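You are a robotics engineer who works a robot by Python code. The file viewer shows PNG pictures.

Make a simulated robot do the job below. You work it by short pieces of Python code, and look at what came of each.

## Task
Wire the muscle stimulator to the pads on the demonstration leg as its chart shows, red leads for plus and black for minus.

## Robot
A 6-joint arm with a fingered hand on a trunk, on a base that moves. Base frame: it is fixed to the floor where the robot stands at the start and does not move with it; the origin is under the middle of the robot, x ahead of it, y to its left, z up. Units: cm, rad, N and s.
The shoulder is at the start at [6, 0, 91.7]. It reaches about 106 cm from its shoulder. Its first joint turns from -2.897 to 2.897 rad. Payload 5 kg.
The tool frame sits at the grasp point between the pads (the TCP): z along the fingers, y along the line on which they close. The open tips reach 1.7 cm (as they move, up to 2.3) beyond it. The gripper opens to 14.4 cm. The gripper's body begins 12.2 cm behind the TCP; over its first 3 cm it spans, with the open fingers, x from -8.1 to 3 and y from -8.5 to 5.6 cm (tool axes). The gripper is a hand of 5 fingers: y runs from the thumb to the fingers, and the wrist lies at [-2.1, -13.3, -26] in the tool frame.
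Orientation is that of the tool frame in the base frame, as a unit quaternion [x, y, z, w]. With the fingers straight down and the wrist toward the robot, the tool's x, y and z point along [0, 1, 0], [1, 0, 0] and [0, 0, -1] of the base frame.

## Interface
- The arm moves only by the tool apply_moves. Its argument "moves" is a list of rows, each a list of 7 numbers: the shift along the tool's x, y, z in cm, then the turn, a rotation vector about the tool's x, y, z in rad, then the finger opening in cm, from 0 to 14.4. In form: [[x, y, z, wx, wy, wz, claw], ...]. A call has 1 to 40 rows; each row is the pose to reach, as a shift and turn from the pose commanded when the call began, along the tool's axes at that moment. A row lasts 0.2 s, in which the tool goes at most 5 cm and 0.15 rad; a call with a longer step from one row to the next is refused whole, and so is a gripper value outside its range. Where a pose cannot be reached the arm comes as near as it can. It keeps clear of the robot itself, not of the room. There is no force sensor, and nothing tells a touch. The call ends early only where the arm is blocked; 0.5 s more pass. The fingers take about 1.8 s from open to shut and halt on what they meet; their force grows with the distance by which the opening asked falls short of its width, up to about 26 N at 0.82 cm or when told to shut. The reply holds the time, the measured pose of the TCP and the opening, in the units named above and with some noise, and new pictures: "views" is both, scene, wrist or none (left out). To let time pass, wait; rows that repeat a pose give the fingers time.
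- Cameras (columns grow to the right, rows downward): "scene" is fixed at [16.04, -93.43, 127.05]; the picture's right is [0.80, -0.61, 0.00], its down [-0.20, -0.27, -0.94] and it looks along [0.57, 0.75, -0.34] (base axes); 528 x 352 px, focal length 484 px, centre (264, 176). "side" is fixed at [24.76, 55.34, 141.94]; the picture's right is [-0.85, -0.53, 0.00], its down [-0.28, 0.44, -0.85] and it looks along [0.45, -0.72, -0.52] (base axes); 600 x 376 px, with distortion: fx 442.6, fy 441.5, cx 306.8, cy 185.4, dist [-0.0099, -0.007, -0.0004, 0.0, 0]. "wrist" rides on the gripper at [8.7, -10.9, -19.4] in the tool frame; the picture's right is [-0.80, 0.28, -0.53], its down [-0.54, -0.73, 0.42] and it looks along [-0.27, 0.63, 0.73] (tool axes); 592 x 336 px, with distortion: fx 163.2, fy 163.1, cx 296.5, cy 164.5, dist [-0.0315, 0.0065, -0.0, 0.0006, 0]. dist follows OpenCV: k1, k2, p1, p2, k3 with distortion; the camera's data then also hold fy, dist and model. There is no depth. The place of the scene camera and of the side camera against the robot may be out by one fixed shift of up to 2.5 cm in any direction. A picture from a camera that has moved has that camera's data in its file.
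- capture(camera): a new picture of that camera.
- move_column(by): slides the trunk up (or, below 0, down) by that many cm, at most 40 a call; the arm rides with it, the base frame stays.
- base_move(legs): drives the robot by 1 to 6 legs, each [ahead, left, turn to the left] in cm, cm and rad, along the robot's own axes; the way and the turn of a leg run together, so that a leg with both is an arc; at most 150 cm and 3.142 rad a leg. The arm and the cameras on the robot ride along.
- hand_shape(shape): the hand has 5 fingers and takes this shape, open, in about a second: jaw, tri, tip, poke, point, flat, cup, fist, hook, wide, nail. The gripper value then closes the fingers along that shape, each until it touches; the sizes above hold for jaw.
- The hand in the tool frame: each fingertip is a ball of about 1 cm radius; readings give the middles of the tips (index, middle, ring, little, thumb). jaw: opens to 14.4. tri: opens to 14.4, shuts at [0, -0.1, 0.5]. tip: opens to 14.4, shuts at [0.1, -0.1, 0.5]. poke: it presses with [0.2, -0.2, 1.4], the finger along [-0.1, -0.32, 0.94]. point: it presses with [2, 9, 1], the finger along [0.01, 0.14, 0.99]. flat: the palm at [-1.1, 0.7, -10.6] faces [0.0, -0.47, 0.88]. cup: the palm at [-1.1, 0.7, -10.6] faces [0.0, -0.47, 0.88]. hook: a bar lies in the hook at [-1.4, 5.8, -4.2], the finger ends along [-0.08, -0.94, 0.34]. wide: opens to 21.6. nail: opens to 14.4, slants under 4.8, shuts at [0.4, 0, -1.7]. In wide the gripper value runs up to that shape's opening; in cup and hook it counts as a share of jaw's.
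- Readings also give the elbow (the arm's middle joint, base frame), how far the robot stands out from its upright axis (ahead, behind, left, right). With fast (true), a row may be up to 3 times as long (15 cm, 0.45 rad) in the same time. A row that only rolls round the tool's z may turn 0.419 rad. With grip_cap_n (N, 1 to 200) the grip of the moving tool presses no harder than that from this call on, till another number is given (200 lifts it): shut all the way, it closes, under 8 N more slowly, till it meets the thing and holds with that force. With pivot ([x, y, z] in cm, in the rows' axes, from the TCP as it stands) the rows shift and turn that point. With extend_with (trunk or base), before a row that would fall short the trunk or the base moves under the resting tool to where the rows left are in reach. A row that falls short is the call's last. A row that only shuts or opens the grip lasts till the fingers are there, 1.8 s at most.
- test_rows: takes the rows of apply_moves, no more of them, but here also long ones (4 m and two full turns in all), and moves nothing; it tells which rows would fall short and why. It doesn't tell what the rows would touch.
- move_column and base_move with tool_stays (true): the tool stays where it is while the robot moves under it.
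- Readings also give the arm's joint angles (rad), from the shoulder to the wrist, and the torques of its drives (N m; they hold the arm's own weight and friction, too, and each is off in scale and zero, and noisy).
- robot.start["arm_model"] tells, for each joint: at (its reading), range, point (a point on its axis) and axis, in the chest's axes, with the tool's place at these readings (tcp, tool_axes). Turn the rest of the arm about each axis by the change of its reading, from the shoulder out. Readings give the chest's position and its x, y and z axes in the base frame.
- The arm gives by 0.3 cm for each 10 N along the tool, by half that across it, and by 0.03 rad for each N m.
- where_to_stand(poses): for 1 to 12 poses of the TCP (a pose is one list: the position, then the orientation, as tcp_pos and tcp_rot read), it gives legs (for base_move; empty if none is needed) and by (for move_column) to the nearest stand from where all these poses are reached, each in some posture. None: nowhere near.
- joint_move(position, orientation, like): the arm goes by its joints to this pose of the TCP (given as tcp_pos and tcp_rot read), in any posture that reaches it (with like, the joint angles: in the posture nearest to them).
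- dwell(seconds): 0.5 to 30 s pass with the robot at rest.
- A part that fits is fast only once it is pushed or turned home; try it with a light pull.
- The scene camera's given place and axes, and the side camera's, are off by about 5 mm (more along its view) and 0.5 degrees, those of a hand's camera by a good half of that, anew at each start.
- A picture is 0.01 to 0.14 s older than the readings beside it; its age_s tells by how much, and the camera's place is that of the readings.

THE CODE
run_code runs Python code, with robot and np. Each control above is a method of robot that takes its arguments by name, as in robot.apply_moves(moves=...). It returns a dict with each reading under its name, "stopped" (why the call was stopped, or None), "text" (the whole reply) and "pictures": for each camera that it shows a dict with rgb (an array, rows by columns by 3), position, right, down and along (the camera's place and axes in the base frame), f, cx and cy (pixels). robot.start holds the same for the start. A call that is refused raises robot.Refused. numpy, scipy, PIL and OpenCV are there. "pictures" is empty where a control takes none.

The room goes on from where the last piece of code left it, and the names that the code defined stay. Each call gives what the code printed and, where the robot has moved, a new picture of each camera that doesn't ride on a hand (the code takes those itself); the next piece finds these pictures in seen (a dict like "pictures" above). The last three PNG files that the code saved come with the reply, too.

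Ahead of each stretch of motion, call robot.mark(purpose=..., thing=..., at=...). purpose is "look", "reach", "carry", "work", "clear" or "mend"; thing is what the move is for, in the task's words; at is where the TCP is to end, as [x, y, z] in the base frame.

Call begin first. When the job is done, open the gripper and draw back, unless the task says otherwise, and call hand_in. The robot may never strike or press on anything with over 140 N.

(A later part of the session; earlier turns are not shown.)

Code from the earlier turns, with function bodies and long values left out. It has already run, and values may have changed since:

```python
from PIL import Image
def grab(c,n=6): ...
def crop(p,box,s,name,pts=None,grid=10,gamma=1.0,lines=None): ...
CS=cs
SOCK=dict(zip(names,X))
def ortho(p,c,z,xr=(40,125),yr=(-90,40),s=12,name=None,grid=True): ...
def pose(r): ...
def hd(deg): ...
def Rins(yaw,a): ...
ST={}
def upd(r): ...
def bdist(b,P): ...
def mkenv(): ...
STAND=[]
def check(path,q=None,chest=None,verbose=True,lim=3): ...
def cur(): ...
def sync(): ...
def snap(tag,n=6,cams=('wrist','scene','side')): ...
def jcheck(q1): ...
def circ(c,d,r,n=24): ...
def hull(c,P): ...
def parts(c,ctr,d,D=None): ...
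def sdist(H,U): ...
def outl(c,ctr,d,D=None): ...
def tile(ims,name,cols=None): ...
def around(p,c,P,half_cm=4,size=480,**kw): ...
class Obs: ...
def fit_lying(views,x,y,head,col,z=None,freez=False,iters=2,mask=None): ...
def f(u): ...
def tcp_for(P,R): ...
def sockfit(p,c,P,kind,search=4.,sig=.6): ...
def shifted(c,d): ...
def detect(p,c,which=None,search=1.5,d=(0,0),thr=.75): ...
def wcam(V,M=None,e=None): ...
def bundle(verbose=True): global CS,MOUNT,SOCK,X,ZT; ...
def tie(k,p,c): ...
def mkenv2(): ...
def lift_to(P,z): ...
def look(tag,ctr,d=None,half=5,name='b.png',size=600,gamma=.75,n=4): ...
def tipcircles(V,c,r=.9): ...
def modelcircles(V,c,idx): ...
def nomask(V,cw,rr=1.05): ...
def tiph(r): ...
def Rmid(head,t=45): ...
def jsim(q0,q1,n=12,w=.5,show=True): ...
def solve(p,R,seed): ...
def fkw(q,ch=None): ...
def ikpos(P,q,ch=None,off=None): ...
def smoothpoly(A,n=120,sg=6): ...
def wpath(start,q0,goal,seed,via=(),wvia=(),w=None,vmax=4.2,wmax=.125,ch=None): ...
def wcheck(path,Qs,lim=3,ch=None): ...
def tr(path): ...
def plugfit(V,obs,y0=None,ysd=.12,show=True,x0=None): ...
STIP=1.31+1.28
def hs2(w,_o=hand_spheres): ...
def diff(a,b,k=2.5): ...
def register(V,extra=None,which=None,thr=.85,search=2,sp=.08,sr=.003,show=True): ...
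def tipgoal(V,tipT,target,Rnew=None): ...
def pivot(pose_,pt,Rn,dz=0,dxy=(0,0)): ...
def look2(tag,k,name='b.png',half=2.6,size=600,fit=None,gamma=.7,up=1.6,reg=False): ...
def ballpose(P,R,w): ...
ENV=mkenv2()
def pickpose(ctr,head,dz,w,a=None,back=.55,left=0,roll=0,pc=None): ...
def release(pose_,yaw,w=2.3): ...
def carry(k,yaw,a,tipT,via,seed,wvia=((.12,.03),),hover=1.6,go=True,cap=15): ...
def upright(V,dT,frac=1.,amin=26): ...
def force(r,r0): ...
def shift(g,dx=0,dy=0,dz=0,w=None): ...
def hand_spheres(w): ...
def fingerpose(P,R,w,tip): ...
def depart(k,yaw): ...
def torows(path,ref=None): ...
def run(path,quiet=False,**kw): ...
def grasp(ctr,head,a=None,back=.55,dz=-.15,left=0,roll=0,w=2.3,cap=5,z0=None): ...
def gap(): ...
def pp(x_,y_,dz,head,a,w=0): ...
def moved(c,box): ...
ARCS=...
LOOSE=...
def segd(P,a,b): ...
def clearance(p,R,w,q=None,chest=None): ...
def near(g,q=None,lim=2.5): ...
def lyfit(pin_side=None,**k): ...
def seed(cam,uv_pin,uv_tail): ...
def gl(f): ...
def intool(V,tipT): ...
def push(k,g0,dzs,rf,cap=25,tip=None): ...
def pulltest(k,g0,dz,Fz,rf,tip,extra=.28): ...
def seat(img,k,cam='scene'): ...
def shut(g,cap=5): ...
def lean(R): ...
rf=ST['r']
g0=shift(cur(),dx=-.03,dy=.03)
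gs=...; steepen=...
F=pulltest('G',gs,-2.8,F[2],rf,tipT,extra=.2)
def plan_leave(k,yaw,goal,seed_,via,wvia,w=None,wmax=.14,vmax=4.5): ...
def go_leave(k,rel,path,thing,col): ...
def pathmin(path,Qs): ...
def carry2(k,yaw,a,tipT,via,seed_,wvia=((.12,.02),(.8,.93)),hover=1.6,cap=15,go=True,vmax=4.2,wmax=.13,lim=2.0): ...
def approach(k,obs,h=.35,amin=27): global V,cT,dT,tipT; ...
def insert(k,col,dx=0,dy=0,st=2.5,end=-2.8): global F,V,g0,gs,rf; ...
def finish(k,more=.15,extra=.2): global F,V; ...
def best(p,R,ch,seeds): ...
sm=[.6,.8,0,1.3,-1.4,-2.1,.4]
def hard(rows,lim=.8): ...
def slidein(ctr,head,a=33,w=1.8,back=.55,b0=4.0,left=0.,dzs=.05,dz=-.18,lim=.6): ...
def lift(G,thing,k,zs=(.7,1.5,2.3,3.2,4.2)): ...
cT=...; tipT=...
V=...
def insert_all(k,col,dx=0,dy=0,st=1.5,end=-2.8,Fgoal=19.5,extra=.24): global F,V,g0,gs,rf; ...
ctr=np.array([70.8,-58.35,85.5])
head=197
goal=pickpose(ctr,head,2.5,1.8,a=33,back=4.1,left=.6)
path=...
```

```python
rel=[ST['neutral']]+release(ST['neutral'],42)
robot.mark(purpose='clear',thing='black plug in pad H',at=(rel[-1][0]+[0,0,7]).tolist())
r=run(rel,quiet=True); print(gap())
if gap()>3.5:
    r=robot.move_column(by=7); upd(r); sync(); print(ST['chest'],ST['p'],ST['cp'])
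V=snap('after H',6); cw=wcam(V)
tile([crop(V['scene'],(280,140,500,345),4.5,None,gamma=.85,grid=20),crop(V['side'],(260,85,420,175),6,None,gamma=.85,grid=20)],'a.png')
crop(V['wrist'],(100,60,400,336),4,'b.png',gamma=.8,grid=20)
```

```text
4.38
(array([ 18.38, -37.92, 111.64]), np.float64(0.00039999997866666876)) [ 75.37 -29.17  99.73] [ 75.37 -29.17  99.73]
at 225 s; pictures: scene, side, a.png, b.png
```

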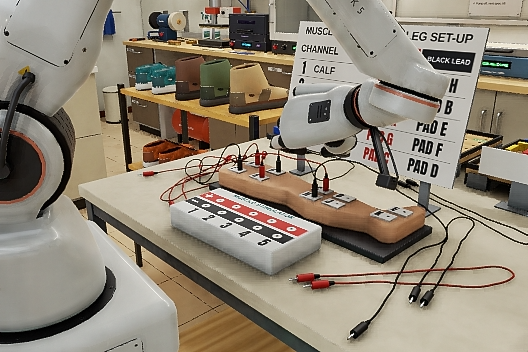

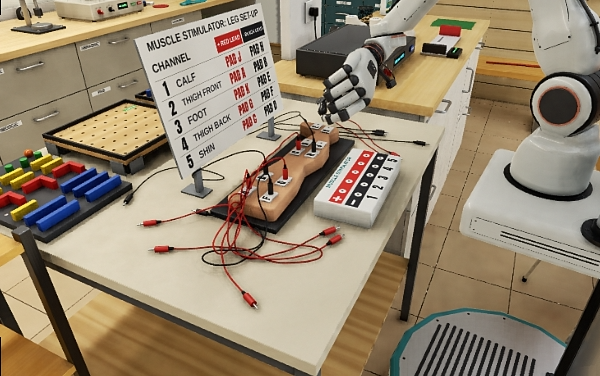

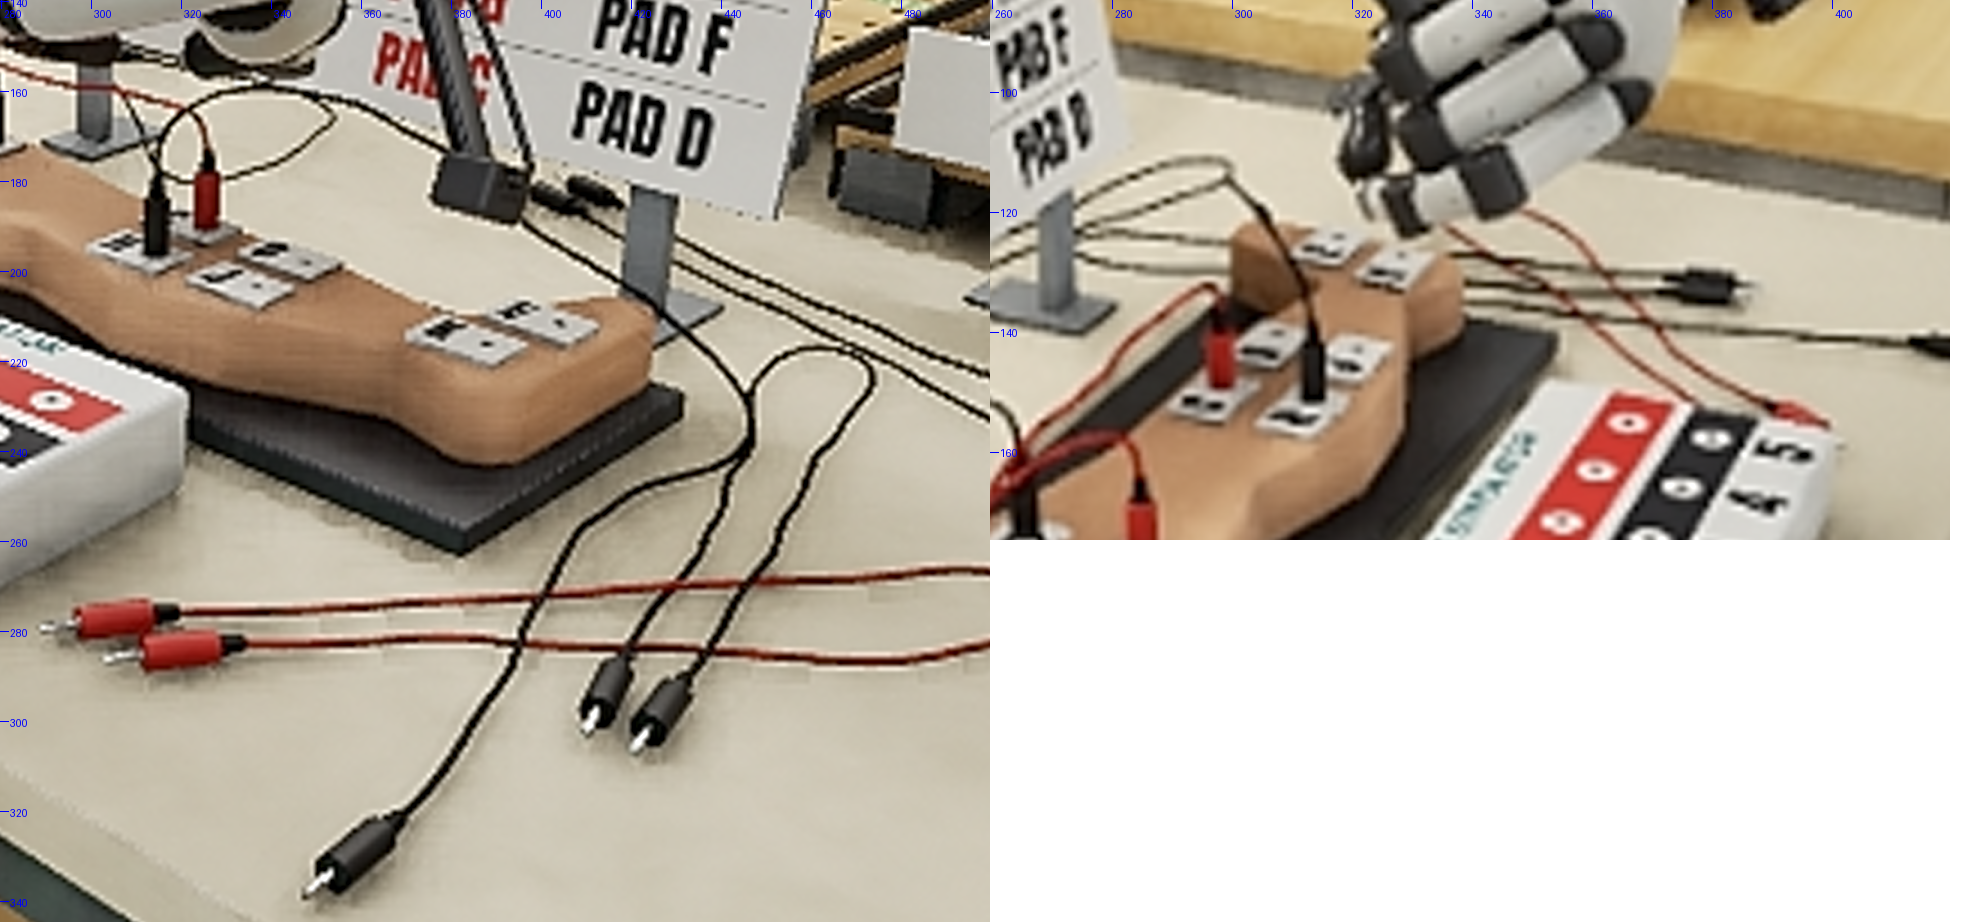

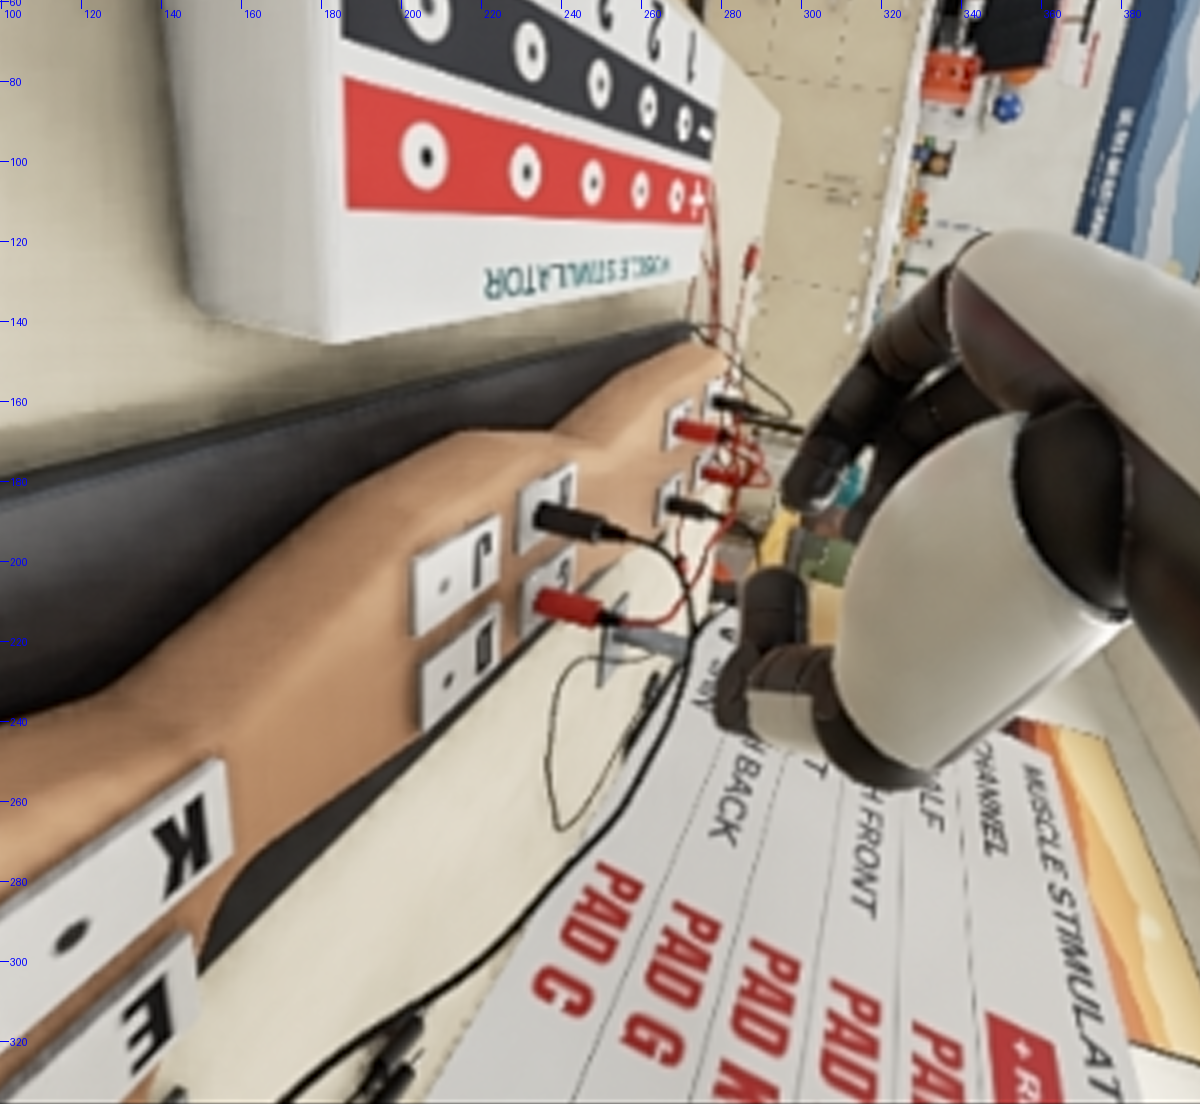

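```python
S_,rad_=hand_spheres(2.3)
for i,(s,r_) in enumerate(zip(S_,rad_)): print(i,np.round(s,1).tolist(),round(float(r_),2),end=' | ')
print()
def plugclear(k,yaw,a,others,w=2.3,tip=np.array([2.85,-.15,.45]),depth=1.7):
    Ri=Rins(yaw,a); p=SOCK[k]+[0,0,-depth]-Ri@tip; out={}
    S,rad=hand_spheres(w); 
    # fill in between the finger spheres
    idx=[(0,1),(1,2),(2,3),(3,4),(6,7),(7,8),(8,9),(9,10)]
    S2=[S]+[(S[[a_ for a_,b_ in idx]]*t+S[[b_ for a_,b_ in idx]]*(1-t)) for t in (.33,.66)]; r2=[rad]+[rad[[a_ for a_,b_ in idx]]*t+rad[[b_ for a_,b_ in idx]]*(1-t) for t in (.33,.66)]
    P=np.vstack(S2)@Ri.T+p; rr=np.concatenate(r2)
    for o in others:
        b=SOCK[o]; d=np.minimum(segd(P,b+[0,0,.5],b+[0,0,2.2])-.6,segd(P,b+[0,0,2.2],b+[0,0,3.4])-.3)-rr; out[o]=d.min()
    return out
ys=list(range(-40,111,10))
print('yaw   '+' '.join('%4d'%y for y in ys))
for k,others in [('R3',['R1','R2','R4','R5','B1','B2','B3','B4','B5']),('B3',['R1','R2','R3','R4','R5'])]:
    T=[plugclear(k,y,31,others) for y in ys]
    for o in others: print(k,o,' '.join('%4.1f'%min(t[o],9.9) for t in T))
```

```text
0 [0.4, 2.2, -1.6] 1.0 | 1 [0.5, 4.2, -3.2] 1.05 | 2 [0.7, 5.0, -4.4] 1.0 | 3 [0.9, 5.7, -5.6] 1.1 | 4 [0.9, 4.4, -8.0] 1.1 | 5 [0.8, 3.0, -10.0] 1.3 | 6 [0.3, -2.2, -1.8] 1.05 | 7 [0.3, -3.8, -2.6] 1.1 | 8 [0.3, -5.4, -3.4] 1.35 | 9 [0.3, -5.7, -6.0] 1.3 | 10 [0.3, -5.6, -8.0] 1.7 | 11 [0.3, -5.3, -10.5] 2.4 | 12 [0.3, -5.5, -13.0] 3.0 | 13 [-5.6, -0.5, -6.6] 1.1 | 14 [-6.8, 2.4, -6.8] 1.15 | 15 [-3.8, -0.2, -5.4] 1.1 | 16 [-5.0, 3.9, -5.6] 1.15 | 17 [-4.4, 1.8, -5.4] 1.0 | 18 [-1.5, 0.5, -4.6] 1.1 | 19 [-2.6, 5.0, -5.0] 1.1 | 20 [-2.0, 3.0, -4.6] 1.0 | 21 [-6.0, 2.0, -10.0] 1.8 | 22 [-5.5, -1.0, -13.0] 2.7 | 23 [-1.0, -1.0, -13.0] 3.5 | 24 [-2.1, -6.0, -16.5] 4.5 | 25 [-2.1, -10.0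, -21.5] 5.0 | 26 [-2.1, -13.3, -26.0] 6.0 | 27 [8.6, -11.2, -19.9] 1.6 | 28 [6.0, -11.5, -20.3] 0.8 | 
yaw    -40  -30  -20  -10    0   10   20   30   40   50   60   70   80   90  100  110
R3 R1  0.4  0.5  0.7  1.5  2.6  3.5  4.2  5.0  5.8  6.4  6.7  7.1  7.5  7.9  8.3  7.9
R3 R2  0.4 -0.4 -1.2 -1.2 -0.5  0.1  0.7  1.3  1.7  2.1  2.5  2.9  3.3  3.6  3.9  3.6
R3 R4  2.5  2.1  1.7  1.1  0.5 -0.3 -1.1 -1.7 -0.9 -0.1  0.6  1.4  2.0  1.7  1.5  1.3
R3 R5  6.8  6.0  5.1  4.1  3.2  2.4  1.8  1.4  0.8  0.1 -0.1  0.1  0.8  1.4  1.4  1.1
R3 B1  0.9  1.1  1.0  1.2  1.2  1.9  2.9  4.0  4.8  5.5  6.3  7.0  7.4  7.8  8.2  8.6
R3 B2  2.5  1.9  1.2  0.6  0.1 -0.8 -1.2 -0.5  0.2  1.0  1.7  2.4  2.8  3.2  3.6  4.0
R3 B3 -0.3  0.3  0.8  1.2  0.9  0.6  0.5  0.5  0.6  0.2 -0.4 -1.0 -1.2 -1.0 -0.5  0.1
R3 B4  1.2  0.2 -0.7 -1.6 -1.4 -0.7  0.1  0.8  1.7  2.6  2.6  2.1  1.5  0.9  0.3 -0.4
R3 B5  5.5  4.5  3.6  2.9  2.4  2.0  1.2  0.4  0.2  0.2  1.0  1.4  1.5  1.3  0.8  1.0
B3 R1  1.3  2.1  3.2  4.2  5.0  5.7  6.5  7.1  7.5  7.9  8.3  8.7  8.9  8.6  8.2  7.8
B3 R2 -0.1  0.7  1.5  2.2  2.7  3.1  3.5  3.9  4.3  4.7  5.1  4.8  4.4  4.1  3.7  3.3
B3 R3  1.2  1.6  2.0  2.4  2.8  3.0  2.7  2.4  2.0  1.7  1.3  0.9  0.5 -0.0 -0.6 -1.2
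B3 R4  5.0  4.7  4.3  3.9  3.6  3.1  2.5  1.7  0.8 -0.1 -1.1 -1.5 -1.0 -0.4  0.4  1.1
B3 R5  8.3  7.9  7.5  6.7  5.8  4.8  3.9  3.1  2.5  2.1  1.5  0.6  0.3  0.1  0.7  1.4
at 225 s; pictures: none, as the robot has not moved
```

```python
ARCS['H']=[(76.04,-28.7,94),(77,-29.3,96.5),(80,-32,98),(84,-39,96),(87,-46,91),(88,-50,86)]
Sd=grab('side',8)
for nm,c,h,col in [('RD1',(59.6,-7.3),238,'r'),('RD2',(57.2,-6.1),243,'r'),('RC1',(83.5,13.5),30,'r'),('RA2',(89.5,10.5),38,'r'),('RB1',(62,16),160,'r')]:
    o=fit_lying([(Sd,CS['side'])],c[0],c[1],h,col,iters=4); print(nm,o[0].round(2),round(o[1],1),round(o[2],2)); LOOSE[nm]=(list(o[0]),o[1])
ortho(Sd,CS['side'],85.4,(48,96),(-16,22),24,name='a.png')
for nm in ('RD1','RD2'):
  for h in (238,245,252):
    for b in (3,.55):
        g=pickpose(LOOSE[nm][0],h,-.1,1.8,a=32,back=b); q=best(g[0],g[1],ST['chest'],[[-0.6,1.0,0,1.2,-2.0,-2.1,1.9]]); print(nm,h,b,q,near(g,None,2))
for k in ('R1','B1'):
  for yaw in (45,55,65):
    Ri=Rins(yaw,29); print(k,yaw,best(SOCK[k]-Ri@tipT,Ri,ST['chest'],[sm]),near((SOCK[k]-[0,0,1.6]-Ri@tipT,Ri,2.3),None,2.5))
```

```text
RD1 [59.43 -7.59 85.51] 243.3 0.18
RD2 [57.06 -5.77 85.51] 253.3 0.18
RC1 [84.17 14.74 85.51] 35.0 0.16
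RA2 [88.95 13.18 85.51] 55.1 0.52
RB1 [61.41 16.15 85.51] 159.7 0.13
RD1 238 3 [[-0.6, 1.03, 0.0, 1.17, -2.04, -2.07, 1.94]] {'stim': (1.7, 8), 'leg': (1.1, 10), 'arcA': (1.1, 24), 'arcF': (-1.5, 24), 'arcG': (1.5, 24), 'arcC': (1.6, 24), 'RD1': (0.9, 0), 'RD2': (0.4, 0)}
RD1 238 0.55 [[-0.59, 0.97, 0.0, 1.29, -2.09, -2.0, 1.87]] {'stim': (-0.3, 8), 'arcA': (1.7, 25), 'arcF': (-1.5, 24), 'arcG': (1.7, 24), 'RD1': (0.4, 0), 'RD2': (-0.4, 0)}
RD1 245 3 [[-0.64, 1.05, 0.0, 1.14, -2.07, -2.13, 1.92]] {'leg': (1.3, 10), 'arcF': (-0.2, 24), 'RD1': (1.0, 0), 'RD2': (0.0, 0)}
RD1 245 0.55 [[-0.63, 0.99, 0.0, 1.26, -2.12, -2.05, 1.84]] {'stim': (0.3, 8), 'arcF': (-0.7, 24), 'RD1': (0.4, 6), 'RD2': (-0.5, 0)}
RD1 252 3 [[-0.68, 1.06, 0.0, 1.12, -2.1, -2.17, 1.88]] {'leg': (1.7, 10), 'arcF': (1.1, 24), 'RD1': (1.0, 6), 'RD2': (-0.4, 0)}
RD1 252 0.55 [[-0.66, 1.0, 0.0, 1.24, -2.16, -2.1, 1.81]] {'stim': (0.9, 8), 'arcF': (0.5, 24), 'RD1': (0.3, 6), 'RD2': (-0.6, 0)}
RD2 238 3 [[-0.65, 1.01, 0.0, 1.21, -2.04, -2.02, 1.94]] {'arcF': (0.7, 24), 'RD1': (0.7, 6), 'RD2': (0.8, 0)}
RD2 238 0.55 [[-0.63, 0.95, 0.0, 1.33, -2.09, -1.95, 1.87]] {'stim': (1.8, 8), 'arcF': (0.8, 24), 'RD1': (-0.5, 6), 'RD2': (0.3, 0)}
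RD2 245 3 [[-0.69, 1.02, 0.0, 1.18, -2.07, -2.08, 1.92]] {'RD1': (1.1, 6), 'RD2': (0.9, 0)}
RD2 245 0.55 [[-0.67, 0.96, 0.0, 1.3, -2.12, -2.01, 1.85]] {'arcF': (1.8, 24), 'RD1': (-0.4, 6), 'RD2': (0.4, 0)}
RD2 252 3 [[-0.73, 1.04, 0.0, 1.16, -2.09, -2.13, 1.89]] {'RD1': (1.4, 6), 'RD2': (1.0, 0)}
RD2 252 0.55 [[-0.71, 0.98, 0.0, 1.27, -2.15, -2.06, 1.81]] {'RD1': (-0.3, 6), 'RD2': (0.4, 6)}
R1 45 [[0.1, 0.32, 0.0, 2.49, -1.33, -1.43, -0.48]] {'stim': (0.5, 0)}
R1 55 [[0.11, 0.38, 0.0, 2.36, -1.47, -1.53, -0.4]] {'stim': (0.5, 0)}
R1 65 [[0.09, 0.45, 0.0, 2.23, -1.58, -1.64, -0.33]] {'stim': (0.5, 0)}
B1 45 [[0.13, 0.26, 0.0, 2.59, -1.34, -1.43, -0.52]] {'stim': (0.5, 0)}
B1 55 [[0.14, 0.33, 0.0, 2.46, -1.48, -1.52, -0.45]] {'stim': (0.5, 0)}
B1 65 [[0.12, 0.4, 0.0, 2.34, -1.6, -1.62, -0.38]] {'stim': (0.5, 0)}
at 225 s; pictures: a.png
```

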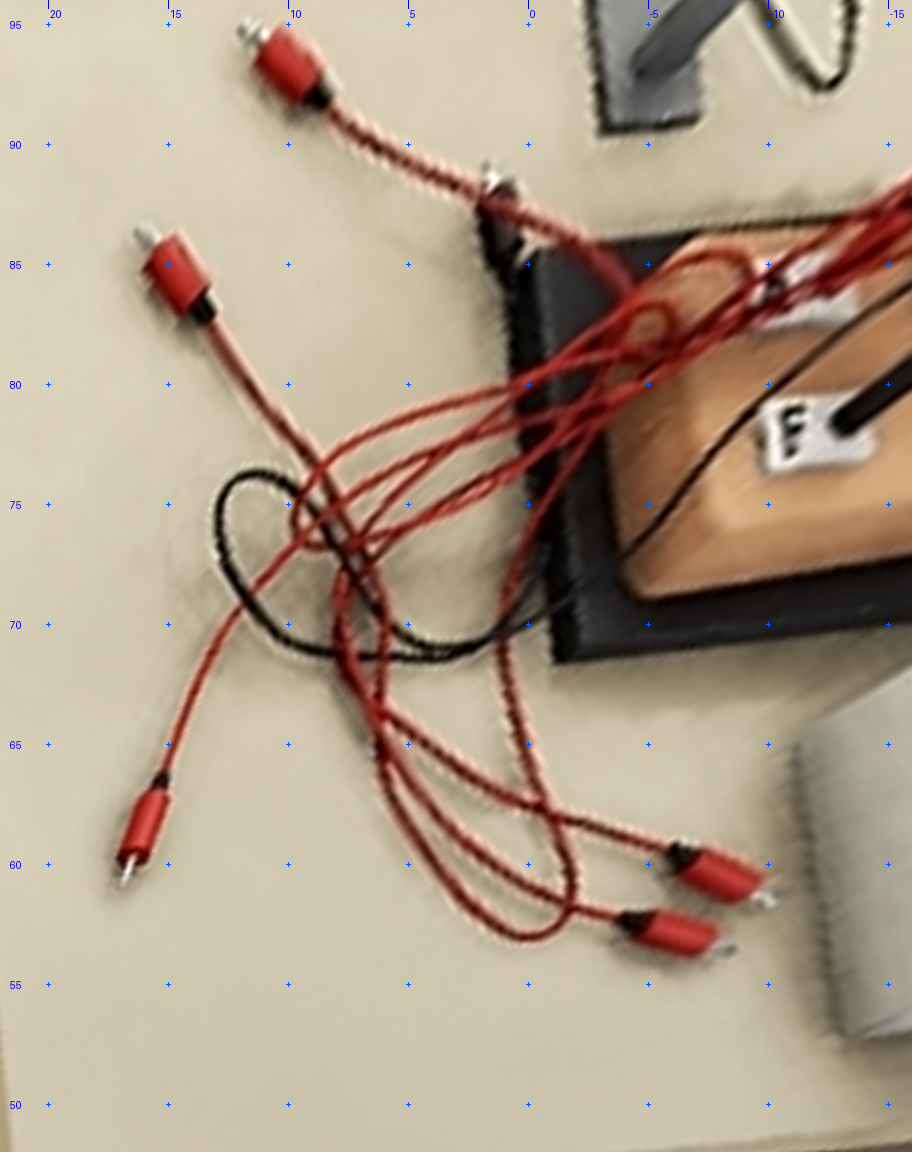

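```python
LOOSE['RA2']=([93.3,10,85.5],45)
ARCS['tangle']=[(72,8,88),(75,4,93),(76,0,95)]
def goto(goal,seed_,via,wvia,thing,go=True,lim=1.5,w=None,wmax=.14,vmax=4.5,purpose='reach'):
    path,Qs=wpath(cur(),ST['q'],goal,np.array(seed_),via=via,wvia=wvia,w=w,wmax=wmax,vmax=vmax); wcheck(path,Qs,3.5)
    m=pathmin(path,Qs); bad={k:round(v,1) for k,v in m.items() if k!='table' and v<(lim if k in ENV or k.startswith('plug') else -.8)}
    if bad: print('BAD',bad); return None
    if go and tr(path):
        robot.mark(purpose=purpose,thing=thing,at=goal[0].tolist()); return run(path,grip_cap_n=12)
ctr=np.array(LOOSE['RD1'][0]); head=251
goal=pickpose(ctr,head,2.6,1.8,a=32,back=3.8)
r=goto(goal,[-0.68,1.03,0,1.12,-2.1,-2.17,1.88],[(.3,(68,-22,103)),(.65,(61,-9,100)),(.9,(60.5,-4.5,93))],((.8,.96),),'red plug')
if r:
    V=look('RD1 hover',ctr,hd(243),half=6); cw=wcam(V)
    for nm in ('RD1','RD2'):
        c,h=LOOSE[nm]; print(nm,fit_lying([(V['wrist'],cw)],c[0],c[1],h,'r',iters=3,mask=nomask(V,cw)))
    crop(V['wrist'],(200,100,592,336),3.5,'a.png',gamma=.8,grid=20)
```

```text
rows 16 margin [2.18 1.03 0.56 0.83 0.61 1.04] q6 [-1.71 -2.25] qend [-0.68  1.03  0.    1.09 -2.03 -2.25  1.96]
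  near: {'table': (2.74, 0, 15), 'leg': (2.62, 9, 15), 'arcF': (2.71, 12, 15), 'arcH': (3.45, 6, 0), 'RD1': (3.0, 6, 15), 'RD2': (2.13, 0, 15)}
every row is in reach
t 228.7 tcp [60.18, -4.53, 87.3] err [-0.25 -0.02  0.02] open 1.88 q [-0.68, 1.02, 0.0, 1.1, -2.04, -2.24, 1.95] tau2 -36.2 tips [0.36, 1.97, -1.47] [0.34, -2.11, -1.79]
RD1 (array([59.401, -7.538, 85.509]), np.float64(242.7944390801431), np.float64(0.13757107042834457))
RD2 (array([57.025, -5.585, 85.509]), np.float64(252.42280440318646), np.float64(0.2223952790333747))
at 229 s; pictures: scene, side, b.png, a.png
```

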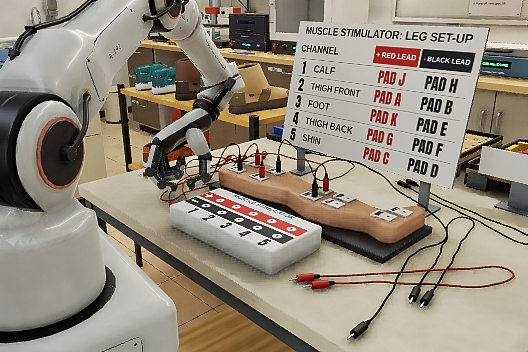

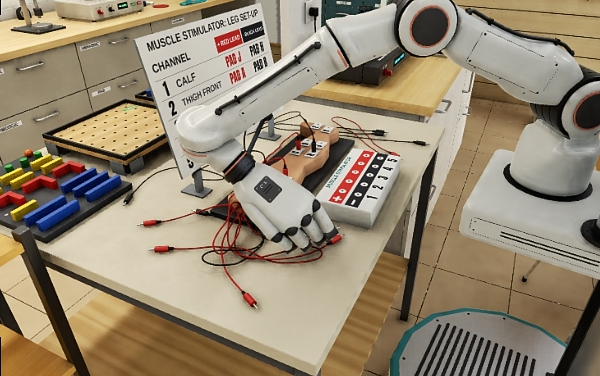

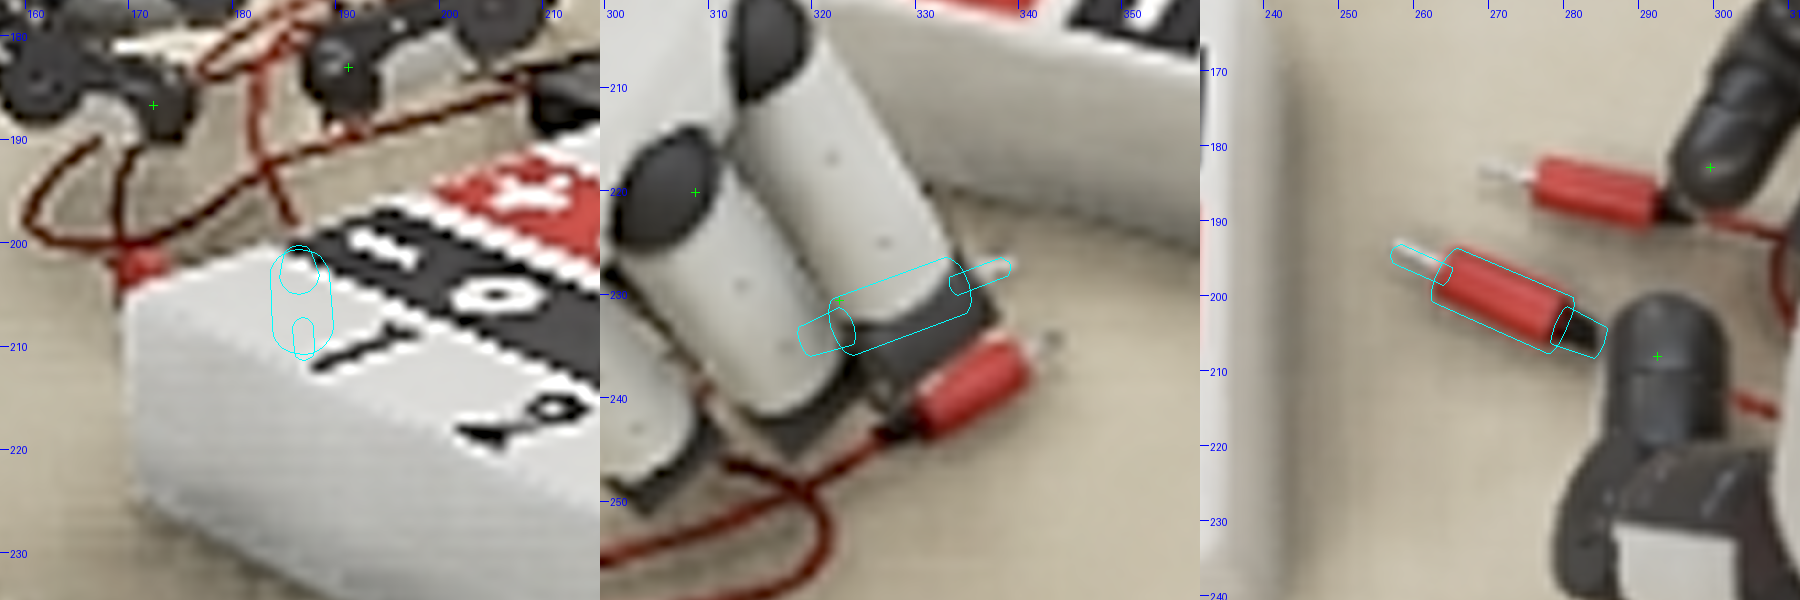

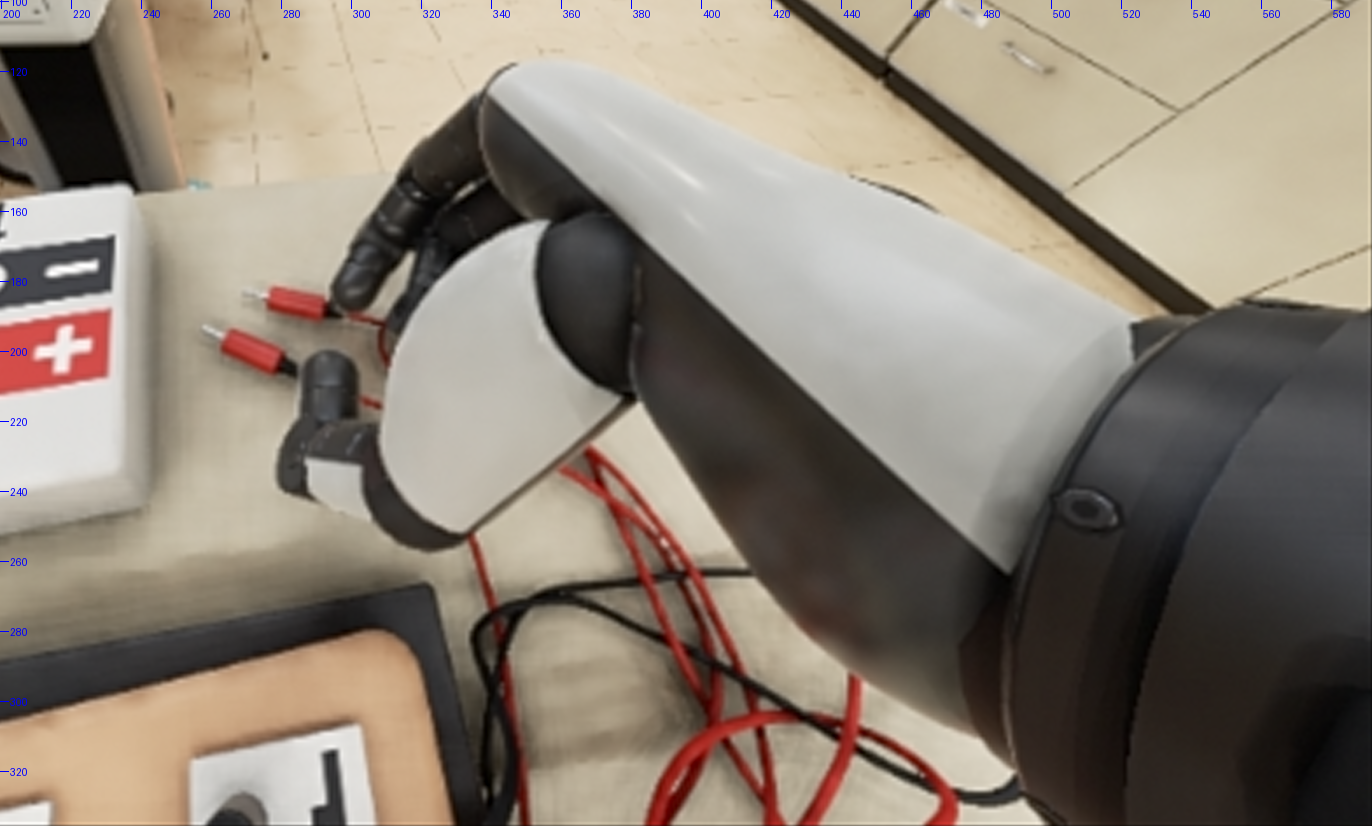

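```python
ctr=np.array([59.41,-7.56,85.5])
def showin(tag,ctr,head,half=5):
    global V
    V=snap(tag,4); cw=wcam(V)
    tile([around(V['wrist'],cw,ctr,half,600,lines=outl(cw,ctr,hd(head)),gamma=.75),around(V['scene'],CS['scene'],ctr,half,600,gamma=.75),around(V['side'],CS['side'],ctr,half,600,gamma=.75)],'b.png')
g=slidein(ctr,251,a=32,b0=3.9,back=.6,left=.15)
if g is not None: showin('RD1 in',ctr,243)
```

```text
in [86.081 86.241] F [1.3 2.4 3. ] [0.36, 1.92, -1.6] [0.34, -2.11, -1.79]
at 231 s; pictures: scene, side, b.png
```

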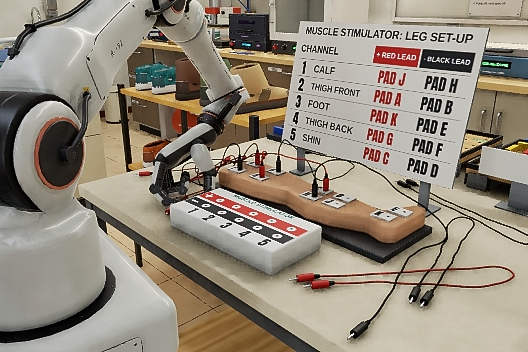

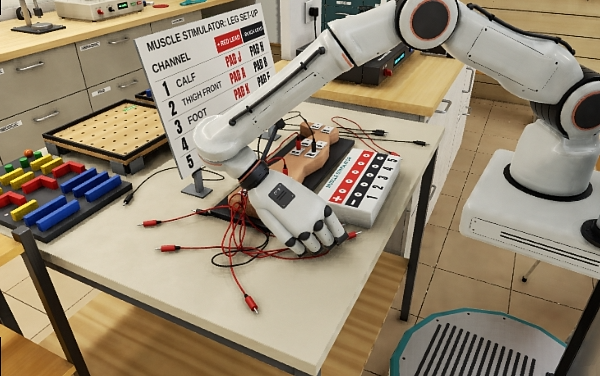

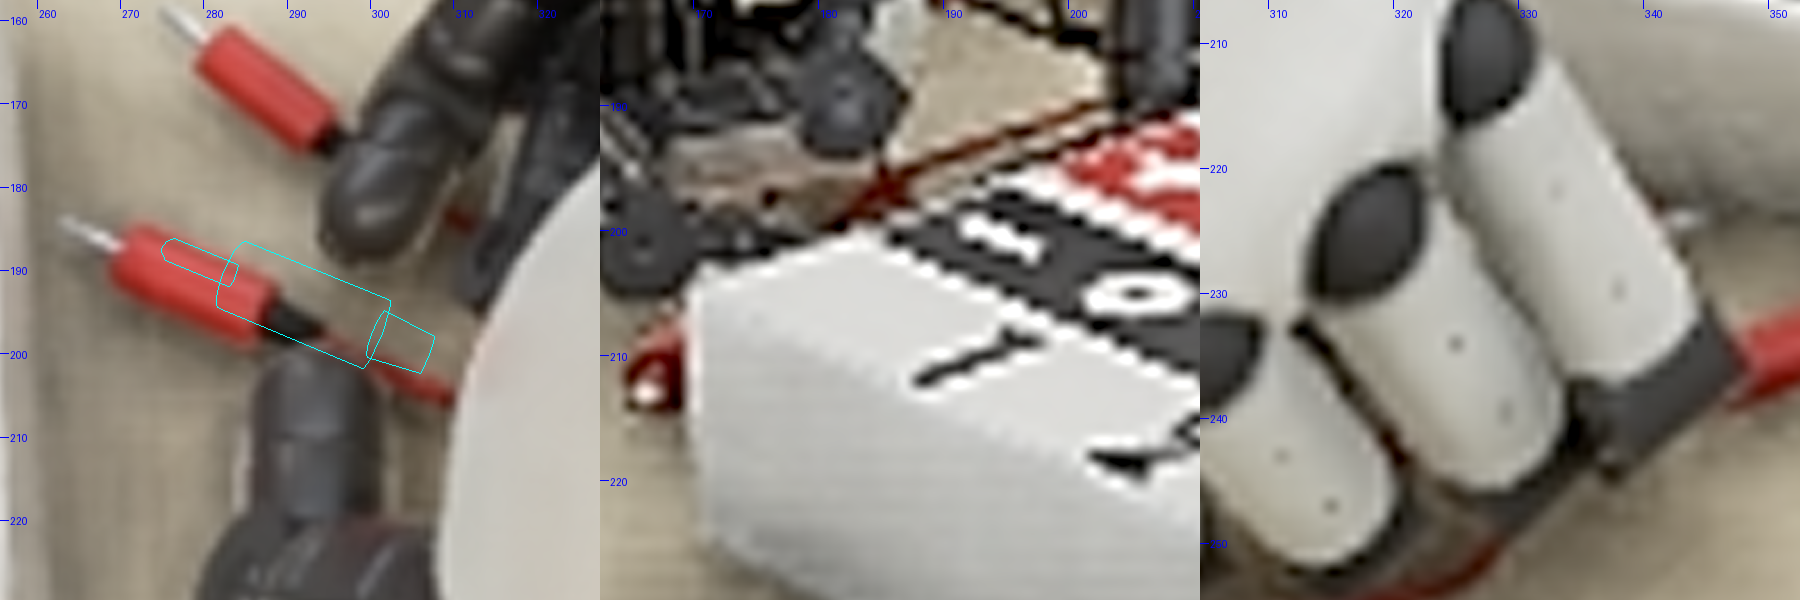

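```python
cw=wcam(V)
s1=seed(cw,(262.5,183.7),(293,198.3)); s2=seed(cw,(274.5,158.3),(297,175.5)); print(s1,s2)
o1=fit_lying([(V['wrist'],cw)],*s1[0],s1[1],'r',iters=3,mask=nomask(V,cw)); print(o1)
print(moved('scene',(200,215,320,275)))
ortho(V['wrist'],cw,85.3,(50,68),(-15,0),50,name='a.png')
p,R=pose(ST['r']); print(np.array(ST['r']['fingertips'])[[0,4]]@R.T+p, ENV['stim'])
```

```text
(array([58.858, -9.501]), np.float64(-119.80108062665283)) (array([54.498, -8.392]), np.float64(-135.4278407786892))
(array([59.069, -9.341, 85.509]), np.float64(-118.42919825328582), np.float64(0.28960932034288867))
[-0.01 -0.01]
[[57.979 -6.367 86.081]
 [61.828 -7.564 86.241]] (array([ 61.   , -24.6  ,  87.159]), array([ 6.6 , 13.8 ,  2.35]), array([[ 0.987, -0.158,  0.   ],
       [ 0.158,  0.987,  0.   ],
       [ 0.   ,  0.   ,  1.   ]]))
at 231 s; pictures: a.png
```

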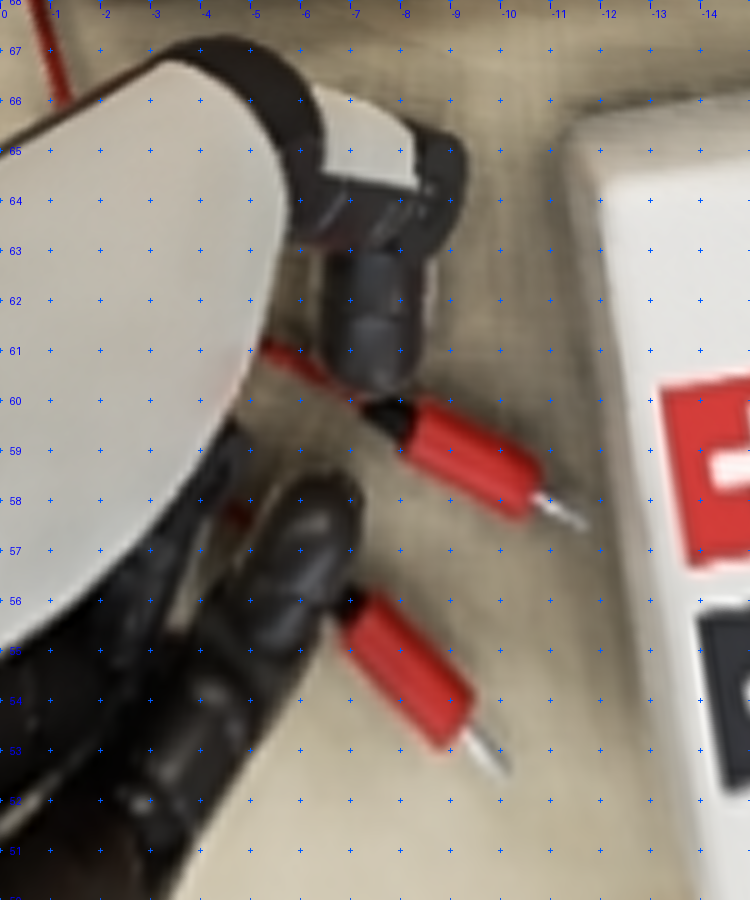

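```python
robot.mark(purpose='mend',thing='red plug: draw it back from the stimulator',at=(g[0]-2.6*hd(248)).tolist())
d=hd(243)
g1=shift(g,*(0.65*d[:2]),dz=.05)
r=run([g1],quiet=True)
G=shut(g1)
back=hd(70)
rows=[shift(G,*(s*back[:2]),dz=min(.35,.25*s)) for s in (.6,1.4,2.2,3.0)]
if hard(rows,.6) and gap()>1.7:
    r=run(rows,grip_cap_n=6); print(gap())
showin('RD1 drawn',np.array([59.8,-6.7,85.5]),245)
```

```text
shut [85.997 86.222] F [2.4 1.4 2.4] gap 2.50 [ 0.42  1.13 -1.52] [ 0.37 -1.37 -1.81] 0.52
t 233.9 tcp [60.23, -5.29, 84.85] err [-0.13  0.02 -0.05] open 0.04 q [-0.67, 1.05, 0.0, 1.13, -2.09, -2.17, 1.89] tau2 -36.7 tips [0.54, 1.05, -1.5] [0.28, -1.39, -1.63]
2.44
at 234 s; pictures: scene, side, b.png
```

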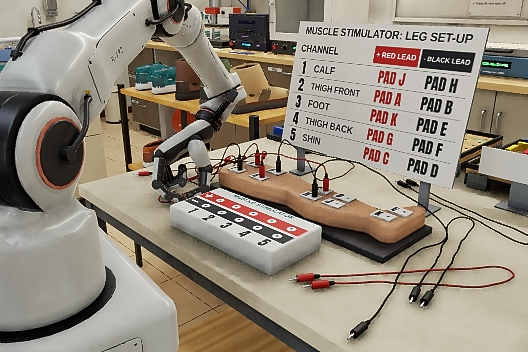

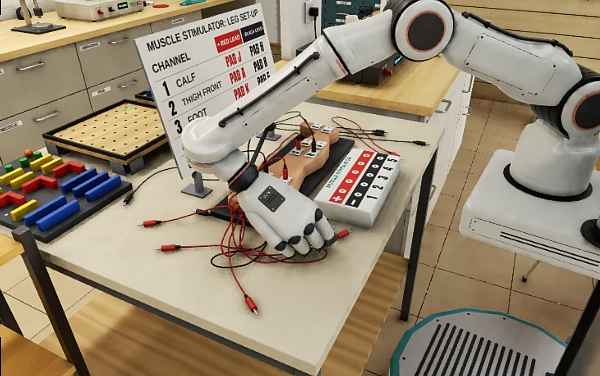

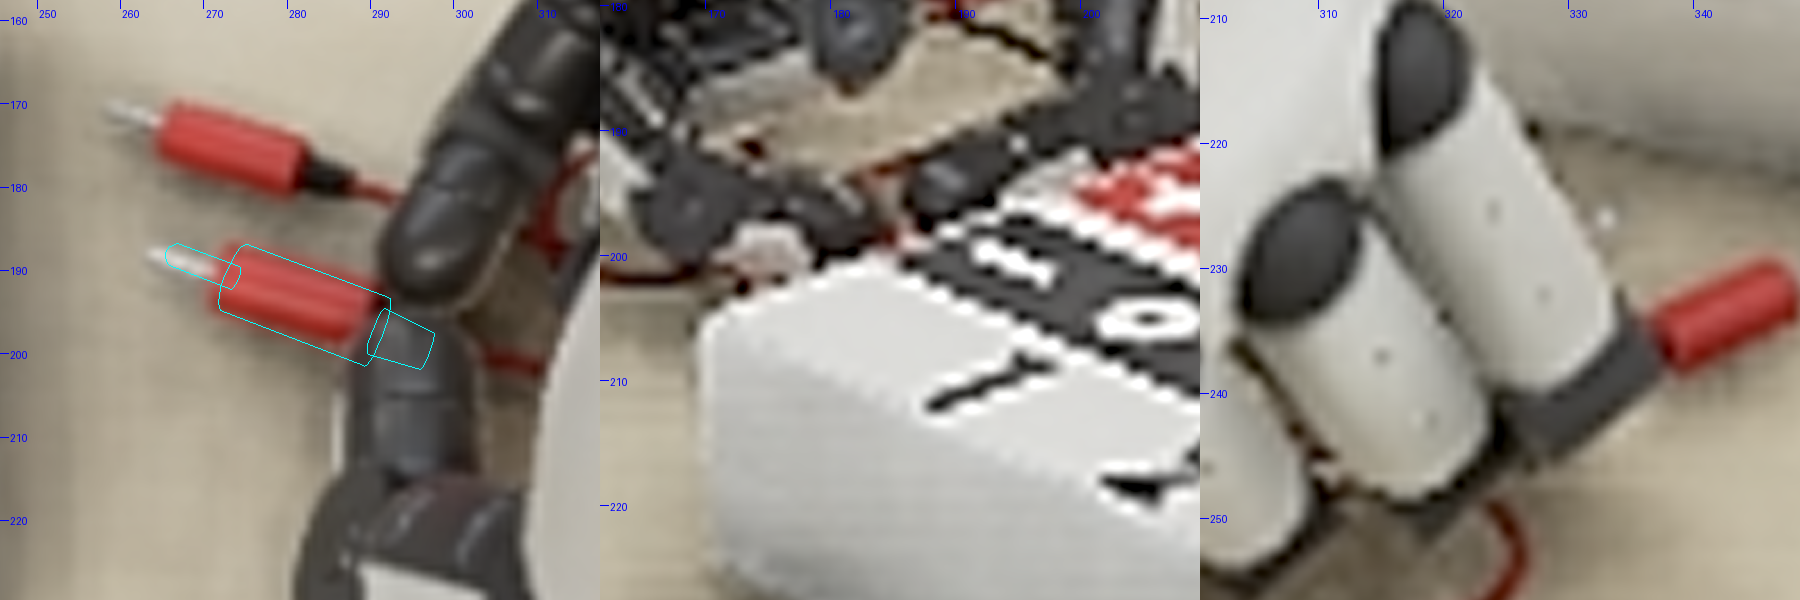

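```python
cw=wcam(V); s1=seed(cw,(263,187.7),(296,199.5)); print(s1)
ctr=np.array([s1[0][0],s1[0][1],85.5]); 
p,R,_=cur(); off=(ST['p']-ST['cp'])*.5; off[2]=0
tgt=shift(pickpose(ctr,251,-.15,1.8,a=32,back=.55,left=.08),-off[0],-off[1])
lo=(np.array([p[0],p[1],tgt[0][2]+.08]),R,1.8)
rows=[lo,lo,(lo[0]*.7+tgt[0]*.3+[0,0,.6],R,1.8),shift(tgt,dz=.6),shift(tgt,dz=.15),tgt]
if hard(rows,.6):
    r=run(rows,quiet=True,grip_cap_n=12); print(tiph(r),force(r,ST['rf']).round(1),gap()); g=tgt
    showin('RD1 in2',ctr,245)
```

```text
(array([59.693, -7.082]), np.float64(-113.42354311061077))
[86.244 86.405] [2.  1.3 2.4] 4.0
at 236 s; pictures: scene, side, b.png
```

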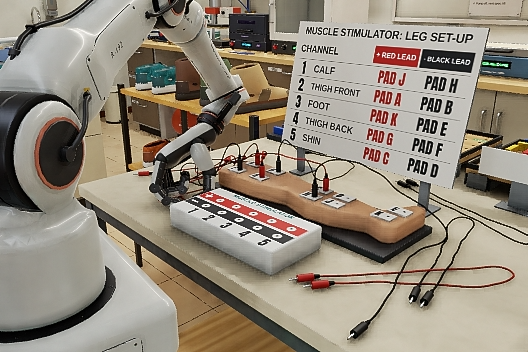

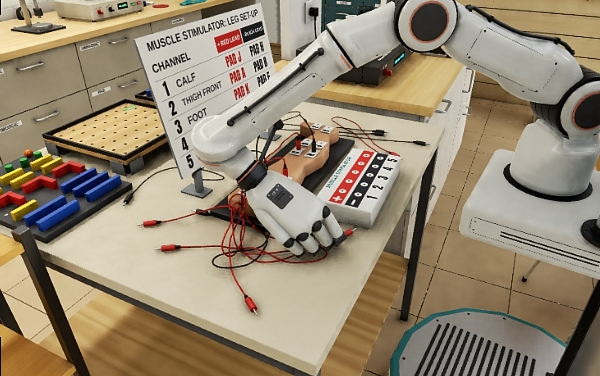

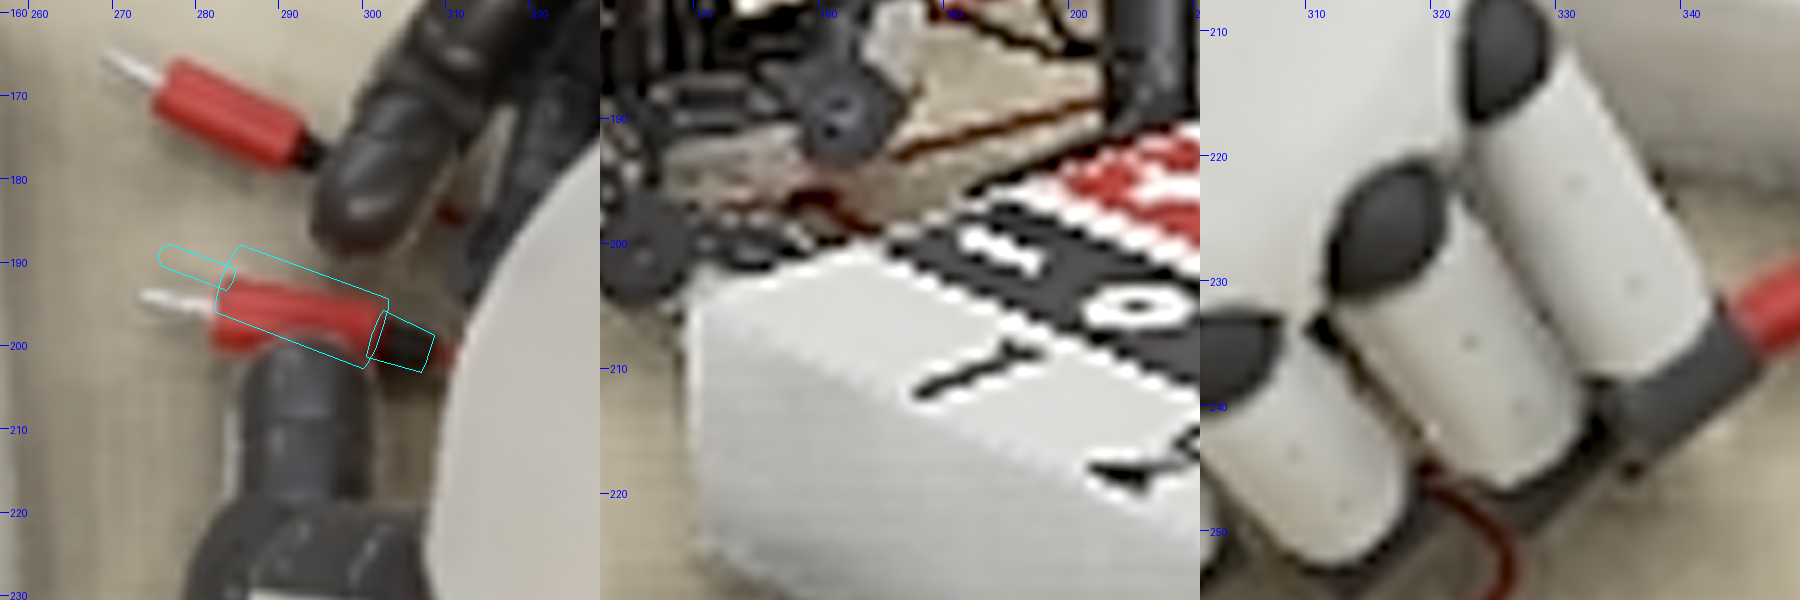

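```python
g=shift(g,dz=-.1); r=run([g],quiet=True)
G=shut(g)
if 2.45<gap()<3.0:
    lift(G,'red plug to stimulator channel 1 plus','R1')
    LOOSE.pop('RD1'); LOOSE['RD2']=([55.3,-8.6,85.5],238)
    cT=np.array([.58,-.15,-.82]); dT=np.array([np.cos(.5),0,np.sin(.5)]); tipT=cT+STIP*dT
    if gap()>2.4:
        r=carry2('R1',57,30,tipT,[(.25,(60,-8,95)),(.7,(61.5,-14,98))],[0.11,0.38,0,2.34,-1.49,-1.55,-0.39],wvia=((.15,.03),(.85,.95)))
        if r: print(gap()); V=look2('R1 hover','R1',fit=(cT,dT),up=1.9,half=3,reg=True)
```

```text
shut [86.135 86.349] F [1.6 1.2 4.4] gap 2.88 [ 0.43  1.33 -1.51] [ 0.39 -1.55 -1.78] 0.68
t 238.5 tcp [59.73, -7.22, 88.47] err [-0.04 -0.1  -0.16] open 0.53 q [-0.66, 0.94, 0.0, 1.23, -2.09, -2.19, 1.89] tau2 -36.1 tips [0.57, 1.11, -1.59] [0.28, -1.43, -1.82]
gap 2.54
rows 17 margin [2.23 1.17 0.24 0.79 0.68 1.16] q6 [-2.18 -1.56] qend [ 0.11  0.35  0.    2.33 -1.51 -1.56 -0.31]
  near: {'stim': (3.0, 6, 0)}
at depth {'stim': (0.5, 0)}
every row is in reach
t 242.4 tcp [62.08, -16.35, 93.84] err [-0.05 -0.02  0.05] open 0.3 q [0.1, 0.34, 0.0, 2.33, -1.52, -1.56, -0.31] tau2 -20.4 tips [0.47, 1.15, -1.44] [0.3, -1.41, -1.78]
2.5599999999999996
e [-0.124  0.047 -0.073  0.001 -0.001  0.001] {'R1': [0.1, -0.1], 'R2': [-0.0, 0.1], 'R3': [-0.1, 0.1], 'R4': [0.3, -0.0], 'B1': [0.1, -0.1], 'B2': [-0.0, -0.0], 'B3': [-0.1, 0.0], 'B4': [-0.1, -0.0]}
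tip - socket by last fit [-0.158  0.019  1.572]
at 242 s; pictures: scene, side, b.png
```

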